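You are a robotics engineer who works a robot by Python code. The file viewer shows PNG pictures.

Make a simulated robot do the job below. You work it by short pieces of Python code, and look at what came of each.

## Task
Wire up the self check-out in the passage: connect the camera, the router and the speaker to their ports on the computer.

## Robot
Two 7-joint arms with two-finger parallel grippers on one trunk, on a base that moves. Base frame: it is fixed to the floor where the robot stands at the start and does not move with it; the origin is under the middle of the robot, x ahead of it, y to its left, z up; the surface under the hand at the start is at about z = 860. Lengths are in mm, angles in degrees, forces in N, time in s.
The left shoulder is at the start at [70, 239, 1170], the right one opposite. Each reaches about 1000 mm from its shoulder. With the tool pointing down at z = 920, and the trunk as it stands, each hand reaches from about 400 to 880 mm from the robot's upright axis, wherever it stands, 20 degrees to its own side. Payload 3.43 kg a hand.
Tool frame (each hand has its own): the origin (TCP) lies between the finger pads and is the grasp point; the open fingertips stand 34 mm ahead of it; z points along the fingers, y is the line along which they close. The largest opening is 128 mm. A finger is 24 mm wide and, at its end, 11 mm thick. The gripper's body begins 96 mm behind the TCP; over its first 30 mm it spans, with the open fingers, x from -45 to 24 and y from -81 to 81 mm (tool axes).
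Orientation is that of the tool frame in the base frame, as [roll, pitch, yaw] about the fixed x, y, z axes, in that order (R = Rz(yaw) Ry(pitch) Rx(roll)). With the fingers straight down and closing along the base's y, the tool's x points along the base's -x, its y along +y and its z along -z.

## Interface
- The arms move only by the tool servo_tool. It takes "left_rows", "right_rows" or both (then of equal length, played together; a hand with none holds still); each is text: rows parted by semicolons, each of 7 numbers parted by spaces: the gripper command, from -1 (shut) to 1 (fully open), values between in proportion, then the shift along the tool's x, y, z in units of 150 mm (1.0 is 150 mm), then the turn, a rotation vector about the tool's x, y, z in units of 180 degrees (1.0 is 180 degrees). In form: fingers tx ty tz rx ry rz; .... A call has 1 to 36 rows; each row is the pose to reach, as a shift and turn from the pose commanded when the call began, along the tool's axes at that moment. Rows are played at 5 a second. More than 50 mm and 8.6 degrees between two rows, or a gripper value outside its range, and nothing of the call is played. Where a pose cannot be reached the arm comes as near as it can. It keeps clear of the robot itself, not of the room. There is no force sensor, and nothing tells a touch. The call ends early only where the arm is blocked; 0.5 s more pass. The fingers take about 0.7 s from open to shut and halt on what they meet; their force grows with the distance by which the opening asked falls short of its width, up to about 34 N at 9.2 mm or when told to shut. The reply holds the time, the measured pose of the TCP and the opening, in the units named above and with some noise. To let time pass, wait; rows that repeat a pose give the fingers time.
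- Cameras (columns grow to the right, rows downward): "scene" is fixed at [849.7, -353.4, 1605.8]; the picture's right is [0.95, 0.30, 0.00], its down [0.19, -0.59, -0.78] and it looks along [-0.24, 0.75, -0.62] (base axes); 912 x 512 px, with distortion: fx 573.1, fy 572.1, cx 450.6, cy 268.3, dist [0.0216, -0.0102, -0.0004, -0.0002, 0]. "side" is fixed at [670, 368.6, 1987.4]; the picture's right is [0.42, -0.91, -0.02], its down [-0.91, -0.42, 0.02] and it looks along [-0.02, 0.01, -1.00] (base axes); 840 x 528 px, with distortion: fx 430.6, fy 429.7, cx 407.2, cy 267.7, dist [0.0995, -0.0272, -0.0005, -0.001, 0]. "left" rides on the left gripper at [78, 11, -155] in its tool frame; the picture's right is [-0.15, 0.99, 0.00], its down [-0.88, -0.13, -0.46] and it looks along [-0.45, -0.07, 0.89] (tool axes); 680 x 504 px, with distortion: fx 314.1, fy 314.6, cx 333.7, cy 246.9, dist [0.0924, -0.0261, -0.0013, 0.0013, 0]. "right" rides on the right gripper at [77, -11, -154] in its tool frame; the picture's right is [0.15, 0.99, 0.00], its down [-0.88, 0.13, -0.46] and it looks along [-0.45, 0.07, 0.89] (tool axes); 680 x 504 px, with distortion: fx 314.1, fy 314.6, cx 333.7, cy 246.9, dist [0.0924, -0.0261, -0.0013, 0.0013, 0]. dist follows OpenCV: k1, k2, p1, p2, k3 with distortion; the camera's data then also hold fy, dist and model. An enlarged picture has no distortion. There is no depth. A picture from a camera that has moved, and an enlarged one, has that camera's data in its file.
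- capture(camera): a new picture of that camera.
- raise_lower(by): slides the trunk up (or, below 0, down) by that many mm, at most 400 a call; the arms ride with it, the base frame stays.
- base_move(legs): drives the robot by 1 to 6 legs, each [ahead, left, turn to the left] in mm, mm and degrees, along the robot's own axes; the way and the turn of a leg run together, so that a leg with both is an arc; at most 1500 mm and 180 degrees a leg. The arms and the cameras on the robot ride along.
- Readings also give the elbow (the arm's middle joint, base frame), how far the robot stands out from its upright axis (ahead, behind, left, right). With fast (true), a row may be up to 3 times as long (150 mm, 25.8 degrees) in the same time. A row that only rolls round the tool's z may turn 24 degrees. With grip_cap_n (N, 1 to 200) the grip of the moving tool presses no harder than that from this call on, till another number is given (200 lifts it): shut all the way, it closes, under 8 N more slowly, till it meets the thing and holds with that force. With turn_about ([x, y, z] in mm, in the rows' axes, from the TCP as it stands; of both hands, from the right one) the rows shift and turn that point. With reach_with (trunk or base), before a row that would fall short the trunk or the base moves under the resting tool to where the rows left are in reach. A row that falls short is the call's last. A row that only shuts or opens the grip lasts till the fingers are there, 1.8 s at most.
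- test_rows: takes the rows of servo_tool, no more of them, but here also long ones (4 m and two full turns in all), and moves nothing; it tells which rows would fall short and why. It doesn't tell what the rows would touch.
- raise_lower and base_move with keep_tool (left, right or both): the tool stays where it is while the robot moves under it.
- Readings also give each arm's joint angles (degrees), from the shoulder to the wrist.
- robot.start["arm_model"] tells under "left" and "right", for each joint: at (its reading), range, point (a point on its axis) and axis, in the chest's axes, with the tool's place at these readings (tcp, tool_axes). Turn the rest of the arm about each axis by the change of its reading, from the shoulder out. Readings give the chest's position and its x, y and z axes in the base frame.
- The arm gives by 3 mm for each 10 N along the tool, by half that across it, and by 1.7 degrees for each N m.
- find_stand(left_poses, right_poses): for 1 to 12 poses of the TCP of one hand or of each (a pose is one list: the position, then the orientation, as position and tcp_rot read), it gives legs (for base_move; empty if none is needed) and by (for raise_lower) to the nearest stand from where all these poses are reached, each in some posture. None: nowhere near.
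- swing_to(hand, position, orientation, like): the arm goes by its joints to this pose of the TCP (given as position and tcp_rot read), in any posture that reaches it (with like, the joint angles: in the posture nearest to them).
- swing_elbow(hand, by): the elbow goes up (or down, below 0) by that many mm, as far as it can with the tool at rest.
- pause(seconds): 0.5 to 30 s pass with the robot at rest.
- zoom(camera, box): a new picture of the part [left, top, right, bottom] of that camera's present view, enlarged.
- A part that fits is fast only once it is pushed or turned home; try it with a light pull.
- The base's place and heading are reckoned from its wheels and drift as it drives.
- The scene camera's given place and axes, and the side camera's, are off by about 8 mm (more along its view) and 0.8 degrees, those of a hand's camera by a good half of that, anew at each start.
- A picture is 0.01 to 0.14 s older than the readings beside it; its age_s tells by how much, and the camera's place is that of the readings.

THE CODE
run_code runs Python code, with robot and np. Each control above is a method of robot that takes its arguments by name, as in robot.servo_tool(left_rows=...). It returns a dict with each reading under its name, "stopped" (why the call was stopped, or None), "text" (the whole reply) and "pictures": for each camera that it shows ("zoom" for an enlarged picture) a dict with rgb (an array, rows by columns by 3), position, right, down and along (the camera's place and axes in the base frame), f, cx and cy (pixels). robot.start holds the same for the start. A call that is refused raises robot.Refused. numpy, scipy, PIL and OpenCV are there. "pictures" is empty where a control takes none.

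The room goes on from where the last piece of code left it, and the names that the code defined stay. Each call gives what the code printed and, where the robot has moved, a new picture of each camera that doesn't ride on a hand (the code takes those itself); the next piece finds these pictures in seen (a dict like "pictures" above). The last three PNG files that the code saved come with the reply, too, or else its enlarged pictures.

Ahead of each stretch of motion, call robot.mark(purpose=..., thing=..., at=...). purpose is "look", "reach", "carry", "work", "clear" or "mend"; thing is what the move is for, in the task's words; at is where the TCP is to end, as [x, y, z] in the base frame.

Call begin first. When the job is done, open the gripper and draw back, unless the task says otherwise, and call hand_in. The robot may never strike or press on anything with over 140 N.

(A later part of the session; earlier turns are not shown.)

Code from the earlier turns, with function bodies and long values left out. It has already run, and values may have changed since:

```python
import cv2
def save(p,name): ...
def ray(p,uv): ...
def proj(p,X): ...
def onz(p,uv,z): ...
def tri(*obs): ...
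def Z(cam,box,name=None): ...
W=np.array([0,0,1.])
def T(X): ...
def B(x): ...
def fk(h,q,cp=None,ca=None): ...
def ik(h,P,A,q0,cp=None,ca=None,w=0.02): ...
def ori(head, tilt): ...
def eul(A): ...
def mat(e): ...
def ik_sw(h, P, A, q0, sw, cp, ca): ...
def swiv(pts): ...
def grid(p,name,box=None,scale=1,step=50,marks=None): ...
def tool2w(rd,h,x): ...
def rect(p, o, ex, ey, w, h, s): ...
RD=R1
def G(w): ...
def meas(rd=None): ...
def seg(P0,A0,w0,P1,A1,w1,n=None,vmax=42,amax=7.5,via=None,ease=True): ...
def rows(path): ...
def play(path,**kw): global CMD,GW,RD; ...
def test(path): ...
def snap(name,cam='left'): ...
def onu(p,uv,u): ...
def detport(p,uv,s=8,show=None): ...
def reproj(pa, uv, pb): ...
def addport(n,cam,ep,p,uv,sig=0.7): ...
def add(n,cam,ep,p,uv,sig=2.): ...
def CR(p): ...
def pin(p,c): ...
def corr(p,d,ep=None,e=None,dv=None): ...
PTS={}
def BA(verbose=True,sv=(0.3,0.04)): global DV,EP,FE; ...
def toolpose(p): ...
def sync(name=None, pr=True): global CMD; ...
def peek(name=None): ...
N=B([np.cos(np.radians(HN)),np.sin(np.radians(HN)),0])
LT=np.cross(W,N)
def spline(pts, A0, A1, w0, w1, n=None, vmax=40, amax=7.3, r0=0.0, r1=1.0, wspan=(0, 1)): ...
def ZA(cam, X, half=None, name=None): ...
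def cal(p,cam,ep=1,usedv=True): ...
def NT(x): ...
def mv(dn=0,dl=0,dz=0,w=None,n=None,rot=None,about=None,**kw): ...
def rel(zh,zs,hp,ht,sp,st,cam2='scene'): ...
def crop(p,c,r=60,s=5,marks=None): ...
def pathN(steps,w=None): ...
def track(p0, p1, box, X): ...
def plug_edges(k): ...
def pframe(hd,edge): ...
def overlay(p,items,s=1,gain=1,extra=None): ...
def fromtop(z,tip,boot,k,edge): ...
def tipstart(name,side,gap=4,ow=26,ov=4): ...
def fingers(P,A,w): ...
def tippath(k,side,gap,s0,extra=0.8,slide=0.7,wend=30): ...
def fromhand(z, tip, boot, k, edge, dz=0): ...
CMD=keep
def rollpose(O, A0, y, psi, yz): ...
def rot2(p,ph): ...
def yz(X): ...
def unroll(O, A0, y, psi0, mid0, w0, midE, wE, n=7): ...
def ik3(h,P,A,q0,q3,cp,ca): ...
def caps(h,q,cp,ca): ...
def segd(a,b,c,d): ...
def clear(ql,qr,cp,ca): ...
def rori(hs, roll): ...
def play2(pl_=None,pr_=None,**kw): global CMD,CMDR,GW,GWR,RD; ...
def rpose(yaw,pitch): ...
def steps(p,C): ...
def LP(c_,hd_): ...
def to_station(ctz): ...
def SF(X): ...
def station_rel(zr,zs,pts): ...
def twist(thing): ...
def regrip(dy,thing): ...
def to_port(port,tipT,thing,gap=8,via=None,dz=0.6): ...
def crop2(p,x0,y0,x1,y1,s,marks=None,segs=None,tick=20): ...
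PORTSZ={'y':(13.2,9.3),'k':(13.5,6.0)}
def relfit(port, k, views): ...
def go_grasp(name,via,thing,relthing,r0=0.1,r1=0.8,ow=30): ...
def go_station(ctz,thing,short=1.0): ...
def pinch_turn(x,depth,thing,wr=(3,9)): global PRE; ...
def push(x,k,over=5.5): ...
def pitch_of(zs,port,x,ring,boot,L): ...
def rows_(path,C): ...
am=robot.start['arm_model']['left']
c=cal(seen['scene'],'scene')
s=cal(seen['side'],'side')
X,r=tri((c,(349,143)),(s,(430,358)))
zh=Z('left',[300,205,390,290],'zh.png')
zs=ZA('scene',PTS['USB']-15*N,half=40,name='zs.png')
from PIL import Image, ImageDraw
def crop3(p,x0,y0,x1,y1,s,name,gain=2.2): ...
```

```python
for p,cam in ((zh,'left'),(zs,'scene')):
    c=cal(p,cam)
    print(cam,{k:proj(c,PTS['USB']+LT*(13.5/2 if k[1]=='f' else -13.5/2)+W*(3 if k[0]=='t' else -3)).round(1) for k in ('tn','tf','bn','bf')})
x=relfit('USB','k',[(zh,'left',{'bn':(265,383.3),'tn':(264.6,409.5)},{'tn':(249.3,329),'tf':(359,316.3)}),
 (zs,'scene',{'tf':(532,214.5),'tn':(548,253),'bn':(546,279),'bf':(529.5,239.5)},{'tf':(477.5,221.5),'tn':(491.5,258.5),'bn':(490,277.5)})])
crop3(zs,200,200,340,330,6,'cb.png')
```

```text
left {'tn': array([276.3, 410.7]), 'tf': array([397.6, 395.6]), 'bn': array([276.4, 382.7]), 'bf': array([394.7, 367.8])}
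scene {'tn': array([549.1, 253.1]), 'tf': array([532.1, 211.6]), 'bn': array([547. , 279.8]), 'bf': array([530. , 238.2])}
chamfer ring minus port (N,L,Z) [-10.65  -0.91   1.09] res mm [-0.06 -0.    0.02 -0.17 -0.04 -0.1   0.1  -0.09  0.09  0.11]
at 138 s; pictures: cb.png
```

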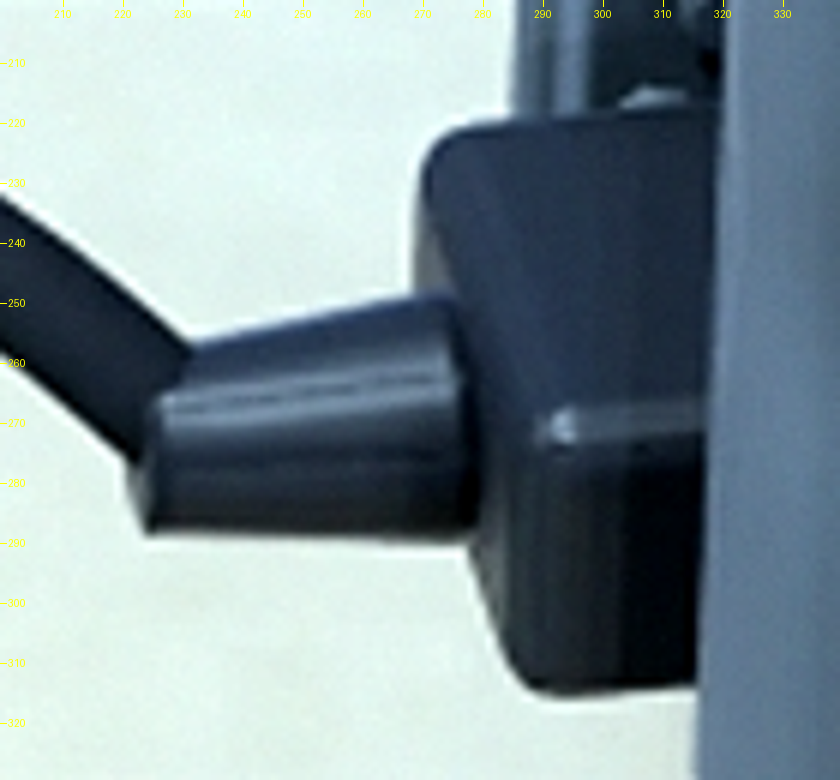

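```python
pitch_of(zs,'USB',x,(483.7,249.5),(225.5,273),50)
print(T(np.array(RD['left_position'])), T(PTS['USB']+x[0]*N+x[1]*LT+x[2]*W))
c=cal(zs,'scene');print(proj(c,PTS['USB']+N)-proj(c,PTS['USB']),proj(c,PTS['USB']+LT)-proj(c,PTS['USB']),proj(c,PTS['USB']+W)-proj(c,PTS['USB']))
# yaw of the plug from the hand picture: body's long edges
c=cal(zh,'left');zt=PTS['USB'][2]+x[2]+5.5
for a,b in (((168,12),(214,268)),((346,5),(369,255))):
    d=T(onz(c,b,zt)-onz(c,a,zt));print(d,np.degrees(np.arctan2(d[1],d[0])))
d=T(onz(c,(359,316.3),zt-3)-onz(c,(249.3,329),zt-3));print(d,np.degrees(np.arctan2(-d[0],d[1])))
d=T(onz(c,(378,369.6),PTS['USB'][2]-3)-onz(c,(265,383.3),PTS['USB'][2]-3));print(d,np.degrees(np.arctan2(-d[0],d[1])))
```

```text
length 48.413847997285735 nose-down deg -0.136528275429366
[859.06 285.93 930.9 ] [880.   285.24 905.86]
[ 5.29 -0.47] [-1.26 -3.08] [ 0.36 -4.45]
[28.39  0.09  0.  ] 0.17438356986289408
[27.41 -1.    0.  ] -2.0894859414779714
[ 0.08 11.88  0.  ] -0.40520775963076744
[-0.02 12.9   0.  ] 0.0789429151343928
at 138 s; pictures: none, as the robot has not moved
```

```python
robot.mark(purpose='work',thing='camera cable plug into the USB port of the camera',at=(CMD[0]+18*N-x[1]*LT-x[2]*W).tolist())
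zs_pre=zs; D=push(x,'k',over=5.5)
zs_0=ZA('scene',PTS['USB']-15*N,half=40,name='zs.png')
zh0=Z('left',[300,205,390,290],'zh.png')
print(track(zs_pre,zs_0,(220,215,312,320),PTS['USB']-45*N))
print('finger',track(zs_pre,zs_0,(310,300,400,370),PTS['USB']-25*N))
```

```text
travel to stop 18.050846751475373
t 139.4 stopped None n 7 chest z 1173.9
  left [875.96 285.07 931.3 ] err [-6.24 -2.01 -0.19] rot [-0.21  1.    0.2 ] w 17.0 elb [ 646.   42. 1168.] [ 89.  33.  90.  66. -89. -91. -52.]
  right [ 565.89 -108.47  961.8 ] err [-3.12  1.9   1.28] rot [-0.3   0.03  0.1 ] w 24.5 elb [ 201. -409.  976.] [ 60. -10. -73.  58. 143. -66.  92.]
along 17.83 mm, across -0.37 mm, match 0.99
finger along 17.85 mm, across -0.32 mm, match 0.97
at 139 s; pictures: scene, side, zs.png, zh.png
```

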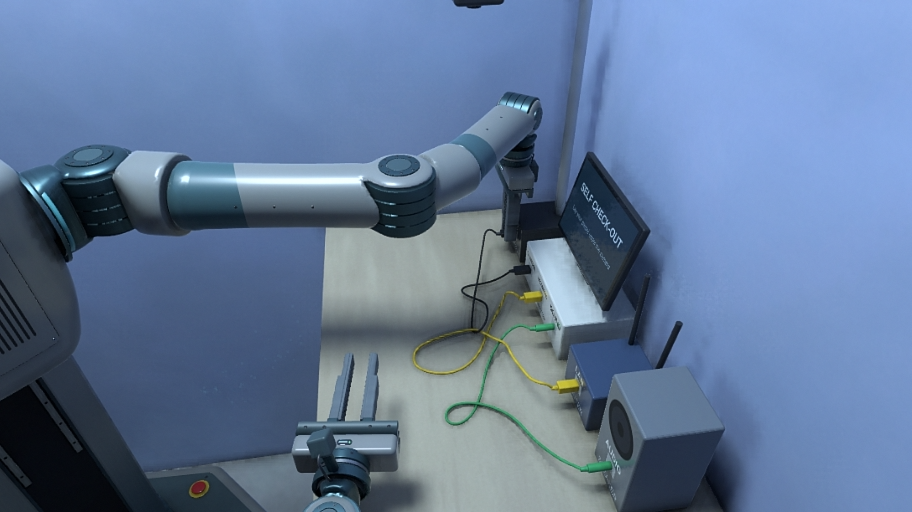

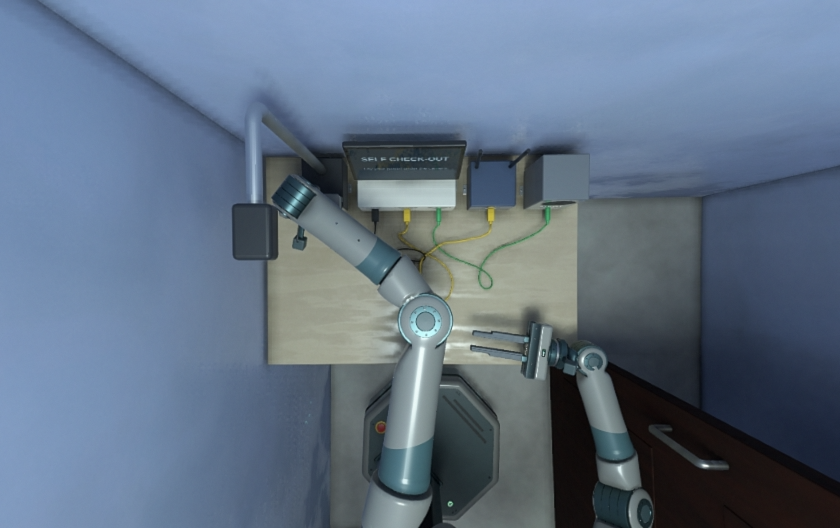

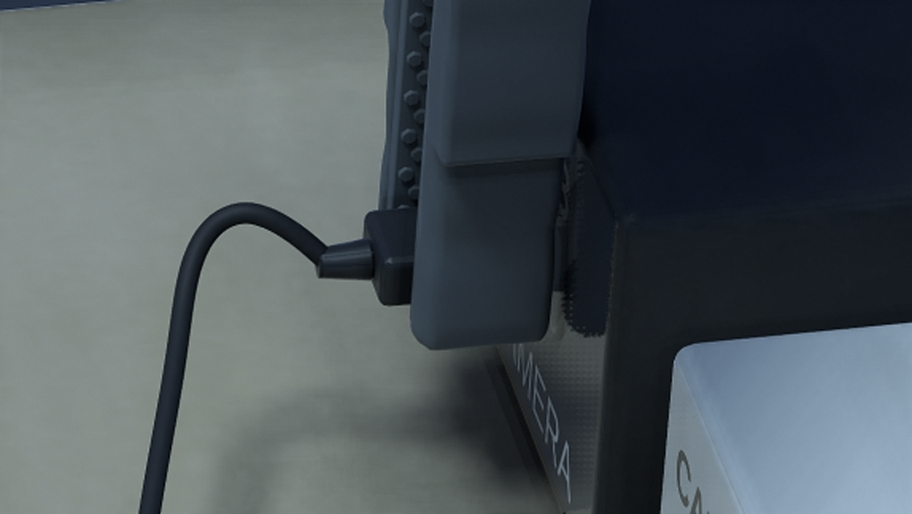

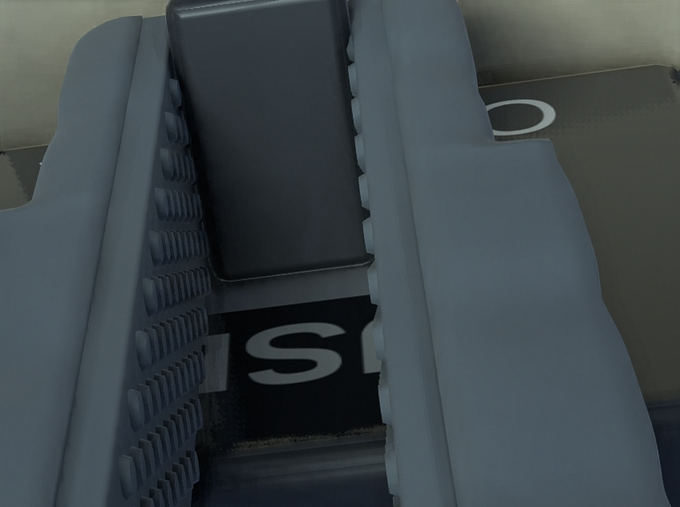

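```python
robot.mark(purpose='work',thing='light pull on the camera cable plug',at=(CMD[0]-6.9*N).tolist())
play2(pathN([(-4,0,0),(-6.9,0,0)]))
zs_1=ZA('scene',PTS['USB']-15*N,half=40,name='zs.png')
zh1=Z('left',[300,205,390,290],'zh.png')
print(track(zs_pre,zs_1,(220,215,312,320),PTS['USB']-45*N))
```

```text
t 140.1 stopped None n 2 chest z 1176.3
  left [875.56 284.92 931.  ] err [ 0.27 -2.11 -0.49] rot [-0.   0.1  0. ] w 17.0 elb [ 650.   39. 1170.] [ 89.  32.  90.  68. -89. -90. -53.]
  right [ 567.41 -109.94  960.6 ] err [-1.59  0.43  0.08] rot [-0.18  0.08  0.1 ] w 24.5 elb [ 200. -413.  976.] [ 60. -10. -73.  58. 143. -66.  91.]
along 17.73 mm, across 0.10 mm, match 1.00
at 140 s; pictures: scene, side, zs.png, zh.png
```

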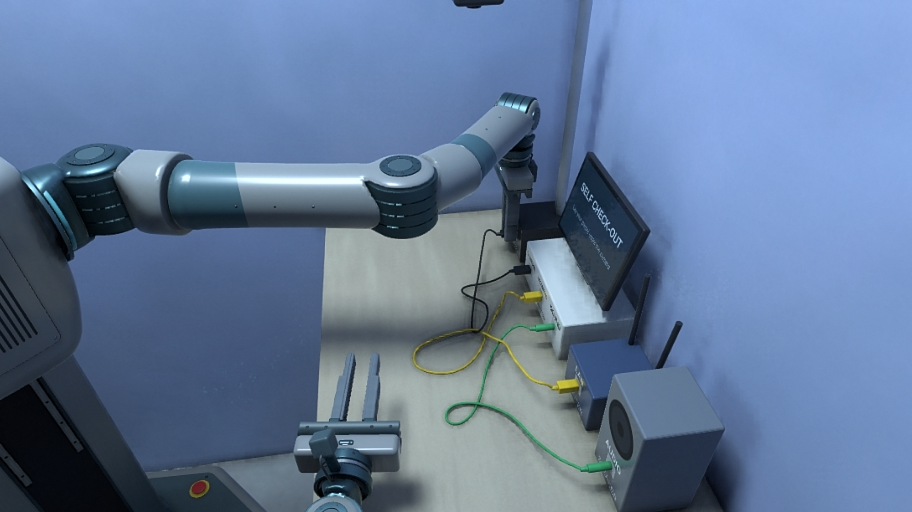

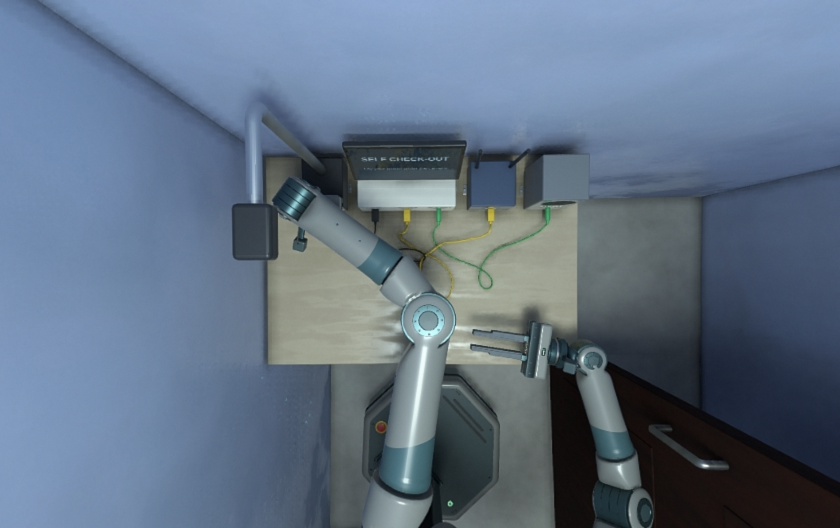

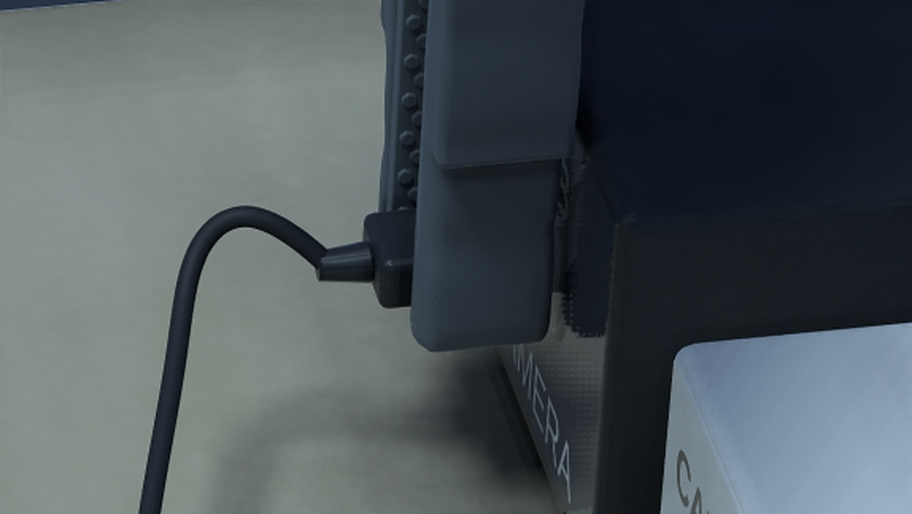

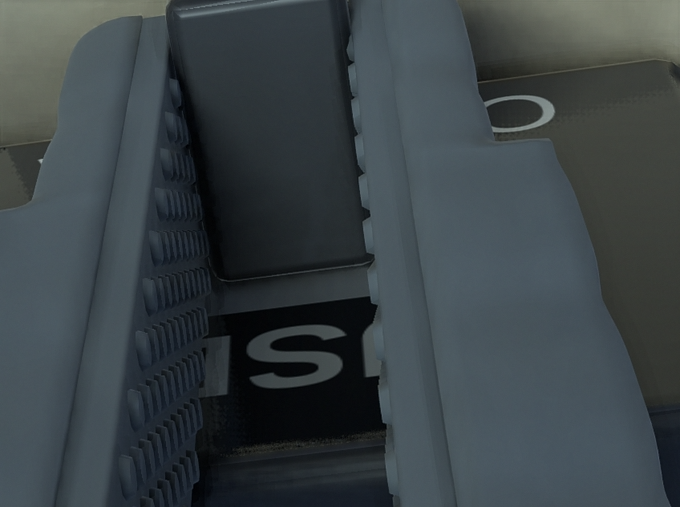

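```python
P0,A0=CMD;P0=P0-LT*1.0
Pend=B([640,230,1015])
path=[(P0,A0,32)]+spline([P0,P0+W*45-N*3,P0+W*75-N*20,B([760,265,1015]),Pend],A0,A0,32,100,vmax=38,wspan=(0.25,1))
for p in path: print(T(p[0]).round(1),round(p[2]))
t=robot.test_rows(left_rows=rows_(path,CMD))['text'];print(t,steps(path,CMD))
assert t=='every row is in reach'
robot.mark(purpose='clear',thing='camera cable plug',at=Pend.tolist())
play2(path)
```

```text
[875.3 286.  931.5] 32
[874.6 286.  939.4] 32
[868.4 285.5 962.3] 32
[844.1 281.4 987.7] 32
[ 810.8  274.4 1000.9] 43
[ 775.8  266.3 1007.8] 55
[ 740.5  257.5 1011.7] 66
[ 705.2  248.3 1013.8] 78
[ 670.6  238.8 1014.8] 90
[ 647.6  232.2 1015. ] 97
[ 640.  230. 1015.] 100
every row is in reach (np.float64(36.59036858601121), np.float64(0.0))
t 143.8 stopped None n 11 chest z 1174.3
  left [ 640.91  228.88 1013.9 ] err [ 0.91 -1.12 -1.1 ] rot [-0.2  0.1  0. ] w 100.1 elb [ 593.  -99. 1222.] [ 96.  12.  80. 122. -99. -95. -88.]
  right [ 566.81 -109.11  961.8 ] err [-2.2   1.26  1.28] rot [-0.28  0.12  0.1 ] w 24.5 elb [ 200. -411.  978.] [ 60. -10. -73.  58. 143. -66.  92.]
at 144 s; pictures: scene, side
```

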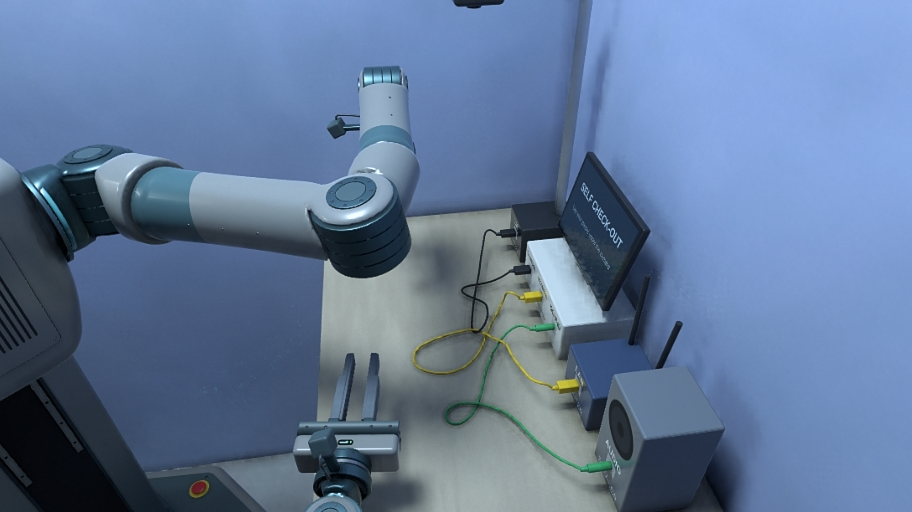

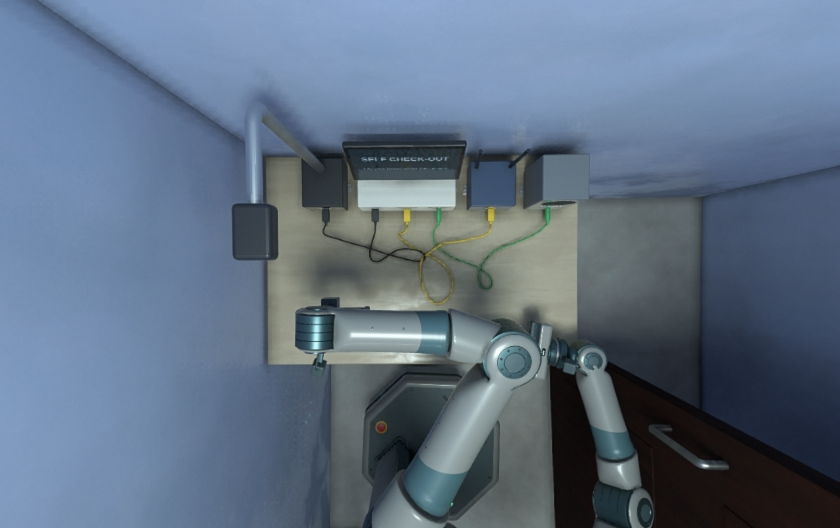

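```python
names=['USB','CAM','NET','SND','LAN','AUD']
def br(a):
    a=a.astype(np.float32);lo,hi=np.percentile(a,[0.5,99.5]);return (np.clip((a-lo)/(hi-lo),0,1)**0.75*255).astype(np.uint8)
t1=[];t2=[]
for n in names:
    p=ZA('side',PTS[n]-15*N,half=24,name='tmp.png');h,w=p['rgb'].shape[:2]
    t1.append(cv2.resize(br(p['rgb'][:, w//2-h//2:w//2+h//2]),(400,400),interpolation=cv2.INTER_AREA))
    p=ZA('scene',PTS[n]-12*N,half=34,name='tmp.png');h,w=p['rgb'].shape[:2]
    t2.append(cv2.resize(br(p['rgb'][:, w//2-h//2:w//2+h//2]),(400,400),interpolation=cv2.INTER_AREA))
zz=Z('scene',[500,130,720,330],'screen.png')
Image.fromarray(np.vstack([np.hstack(t1[:3]),np.hstack(t1[3:])])).save('fin_side.png')
Image.fromarray(np.vstack([np.hstack(t2[:3]),np.hstack(t2[3:])])).save('fin_scene.png')
```

```text
at 144 s; pictures: screen.png, fin_side.png, fin_scene.png
```

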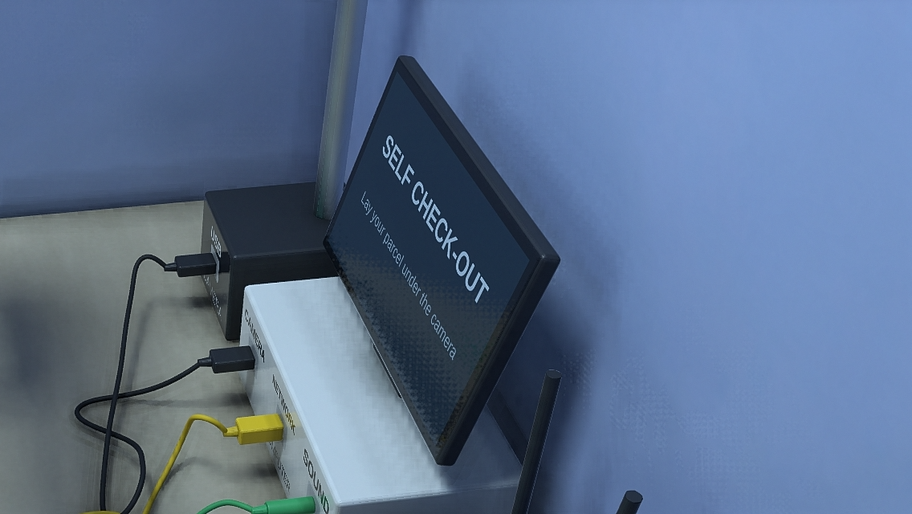

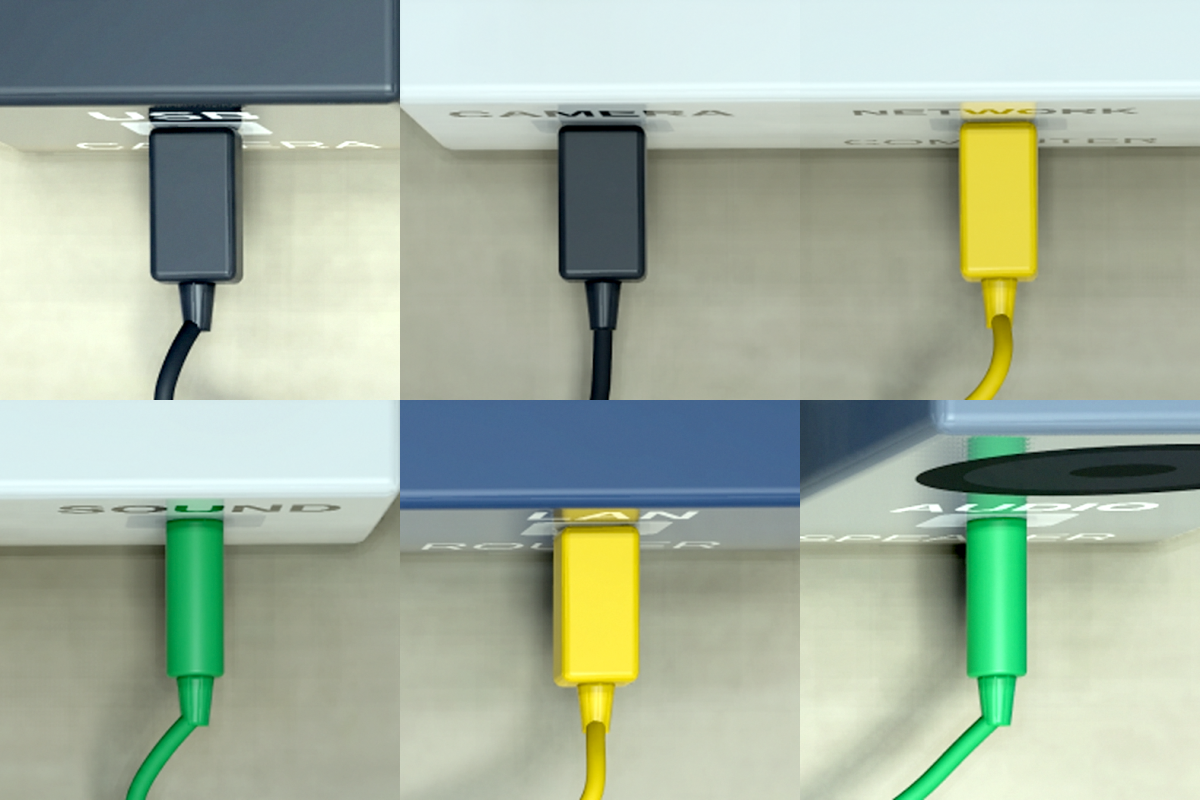

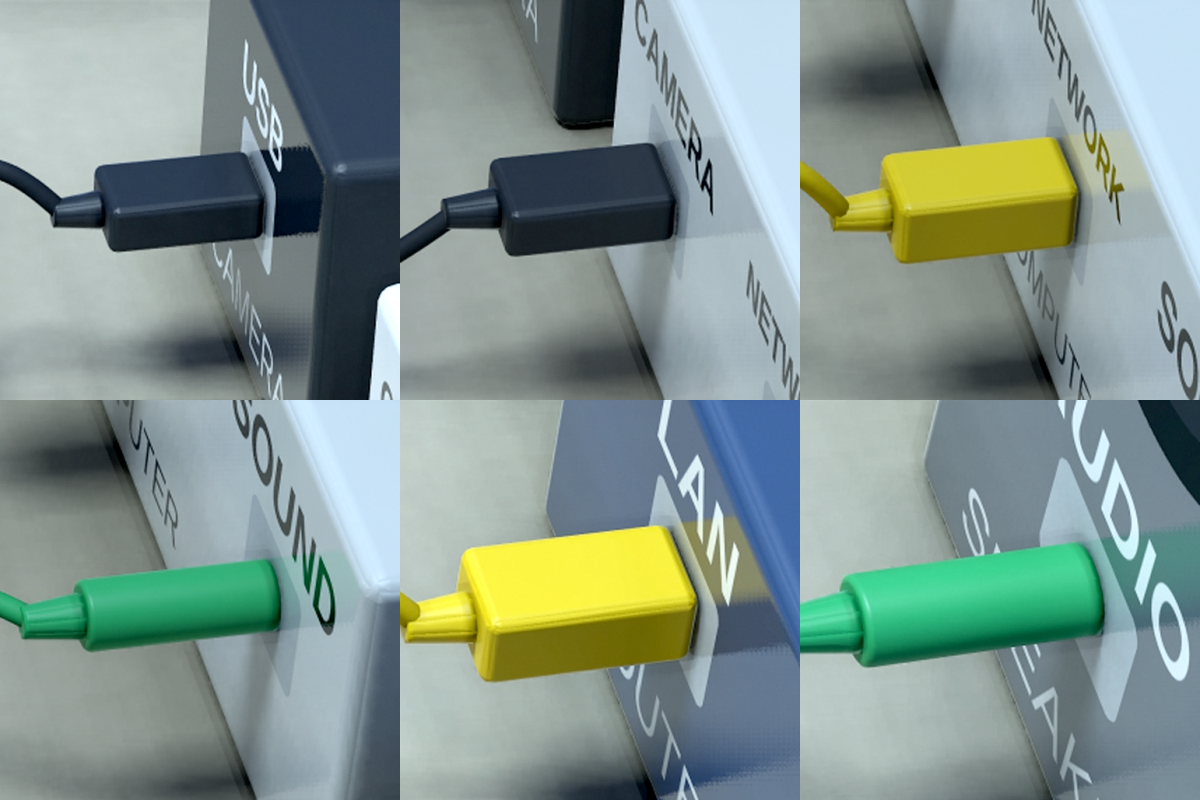

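```python
t=[]
for n,hz in (('NET',7),('LAN',7),('CAM',5.5),('USB',5.5)):
    p=cal(ZA('side',PTS[n]-5*N,half=20,name='tmp.png'),'side')
    t.append(br(rect(p,PTS[n]-3*N,-LT,N,36,24,16)))
print([a.shape for a in t])
Image.fromarray(np.vstack([np.hstack(t[:2]),np.hstack(t[2:])])).save('fin_a.png')
t=[]
for n in ('NET','LAN','CAM','USB'):
    p=cal(ZA('scene',PTS[n]-5*N,half=30,name='tmp.png'),'scene')
    t.append(br(rect(p,PTS[n]-3*N-LT*(8 if n in('NET','LAN') else 9),N,W,30,30,16)))
Image.fromarray(np.vstack([np.hstack(t[:2]),np.hstack(t[2:])])).save('fin_b.png')
```

```text
[(384, 576, 3), (384, 576, 3), (384, 576, 3), (384, 576, 3)]
at 144 s; pictures: fin_a.png, tmp.png, fin_b.png
```

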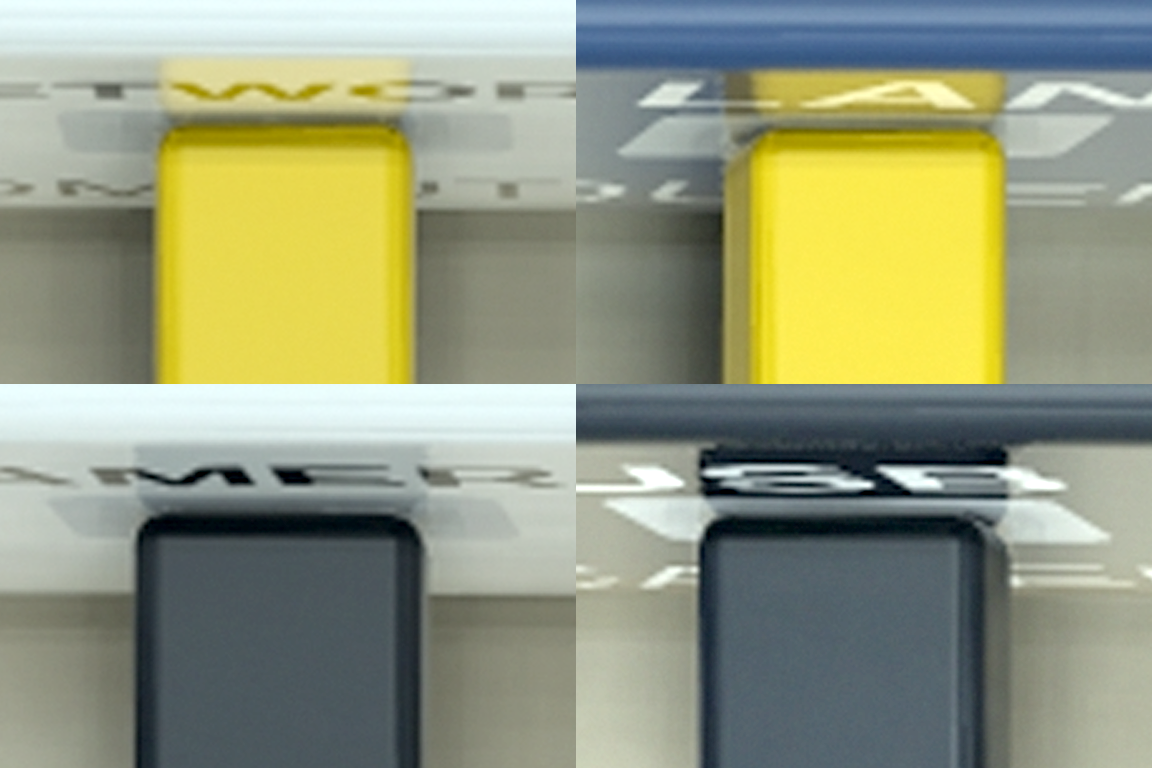

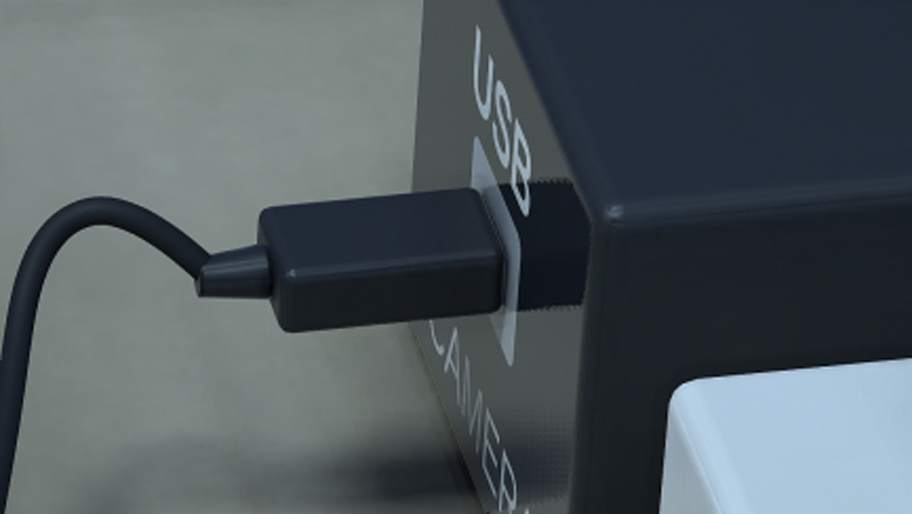

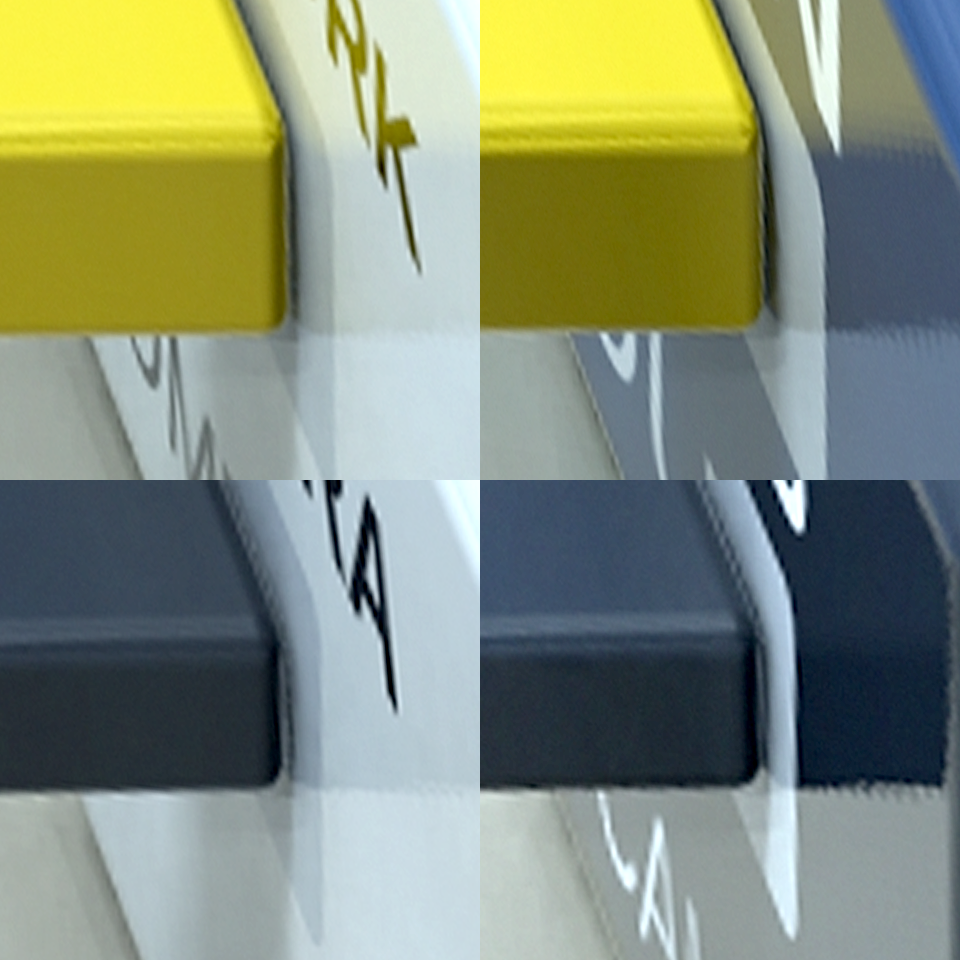

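```python
s0=robot.start['pictures']
a=np.hstack([s0['side']['rgb'][80:420,200:760],seen['side']['rgb'][80:420,200:760]])
b=np.hstack([s0['scene']['rgb'][100:512,300:860],seen['scene']['rgb'][100:512,300:860]])
Image.fromarray(np.vstack([a,b])).save('cmp.png')
```

```text
at 144 s; pictures: cmp.png
```

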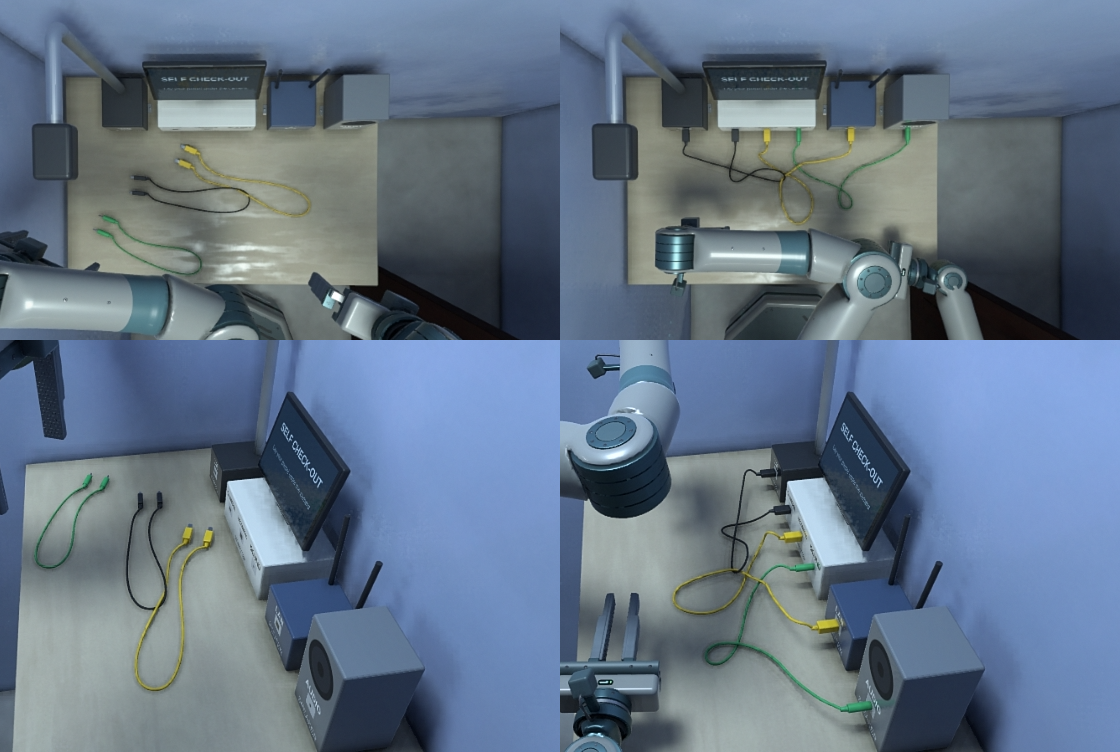

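Request:
hand_in()

```text
Handed in.
```

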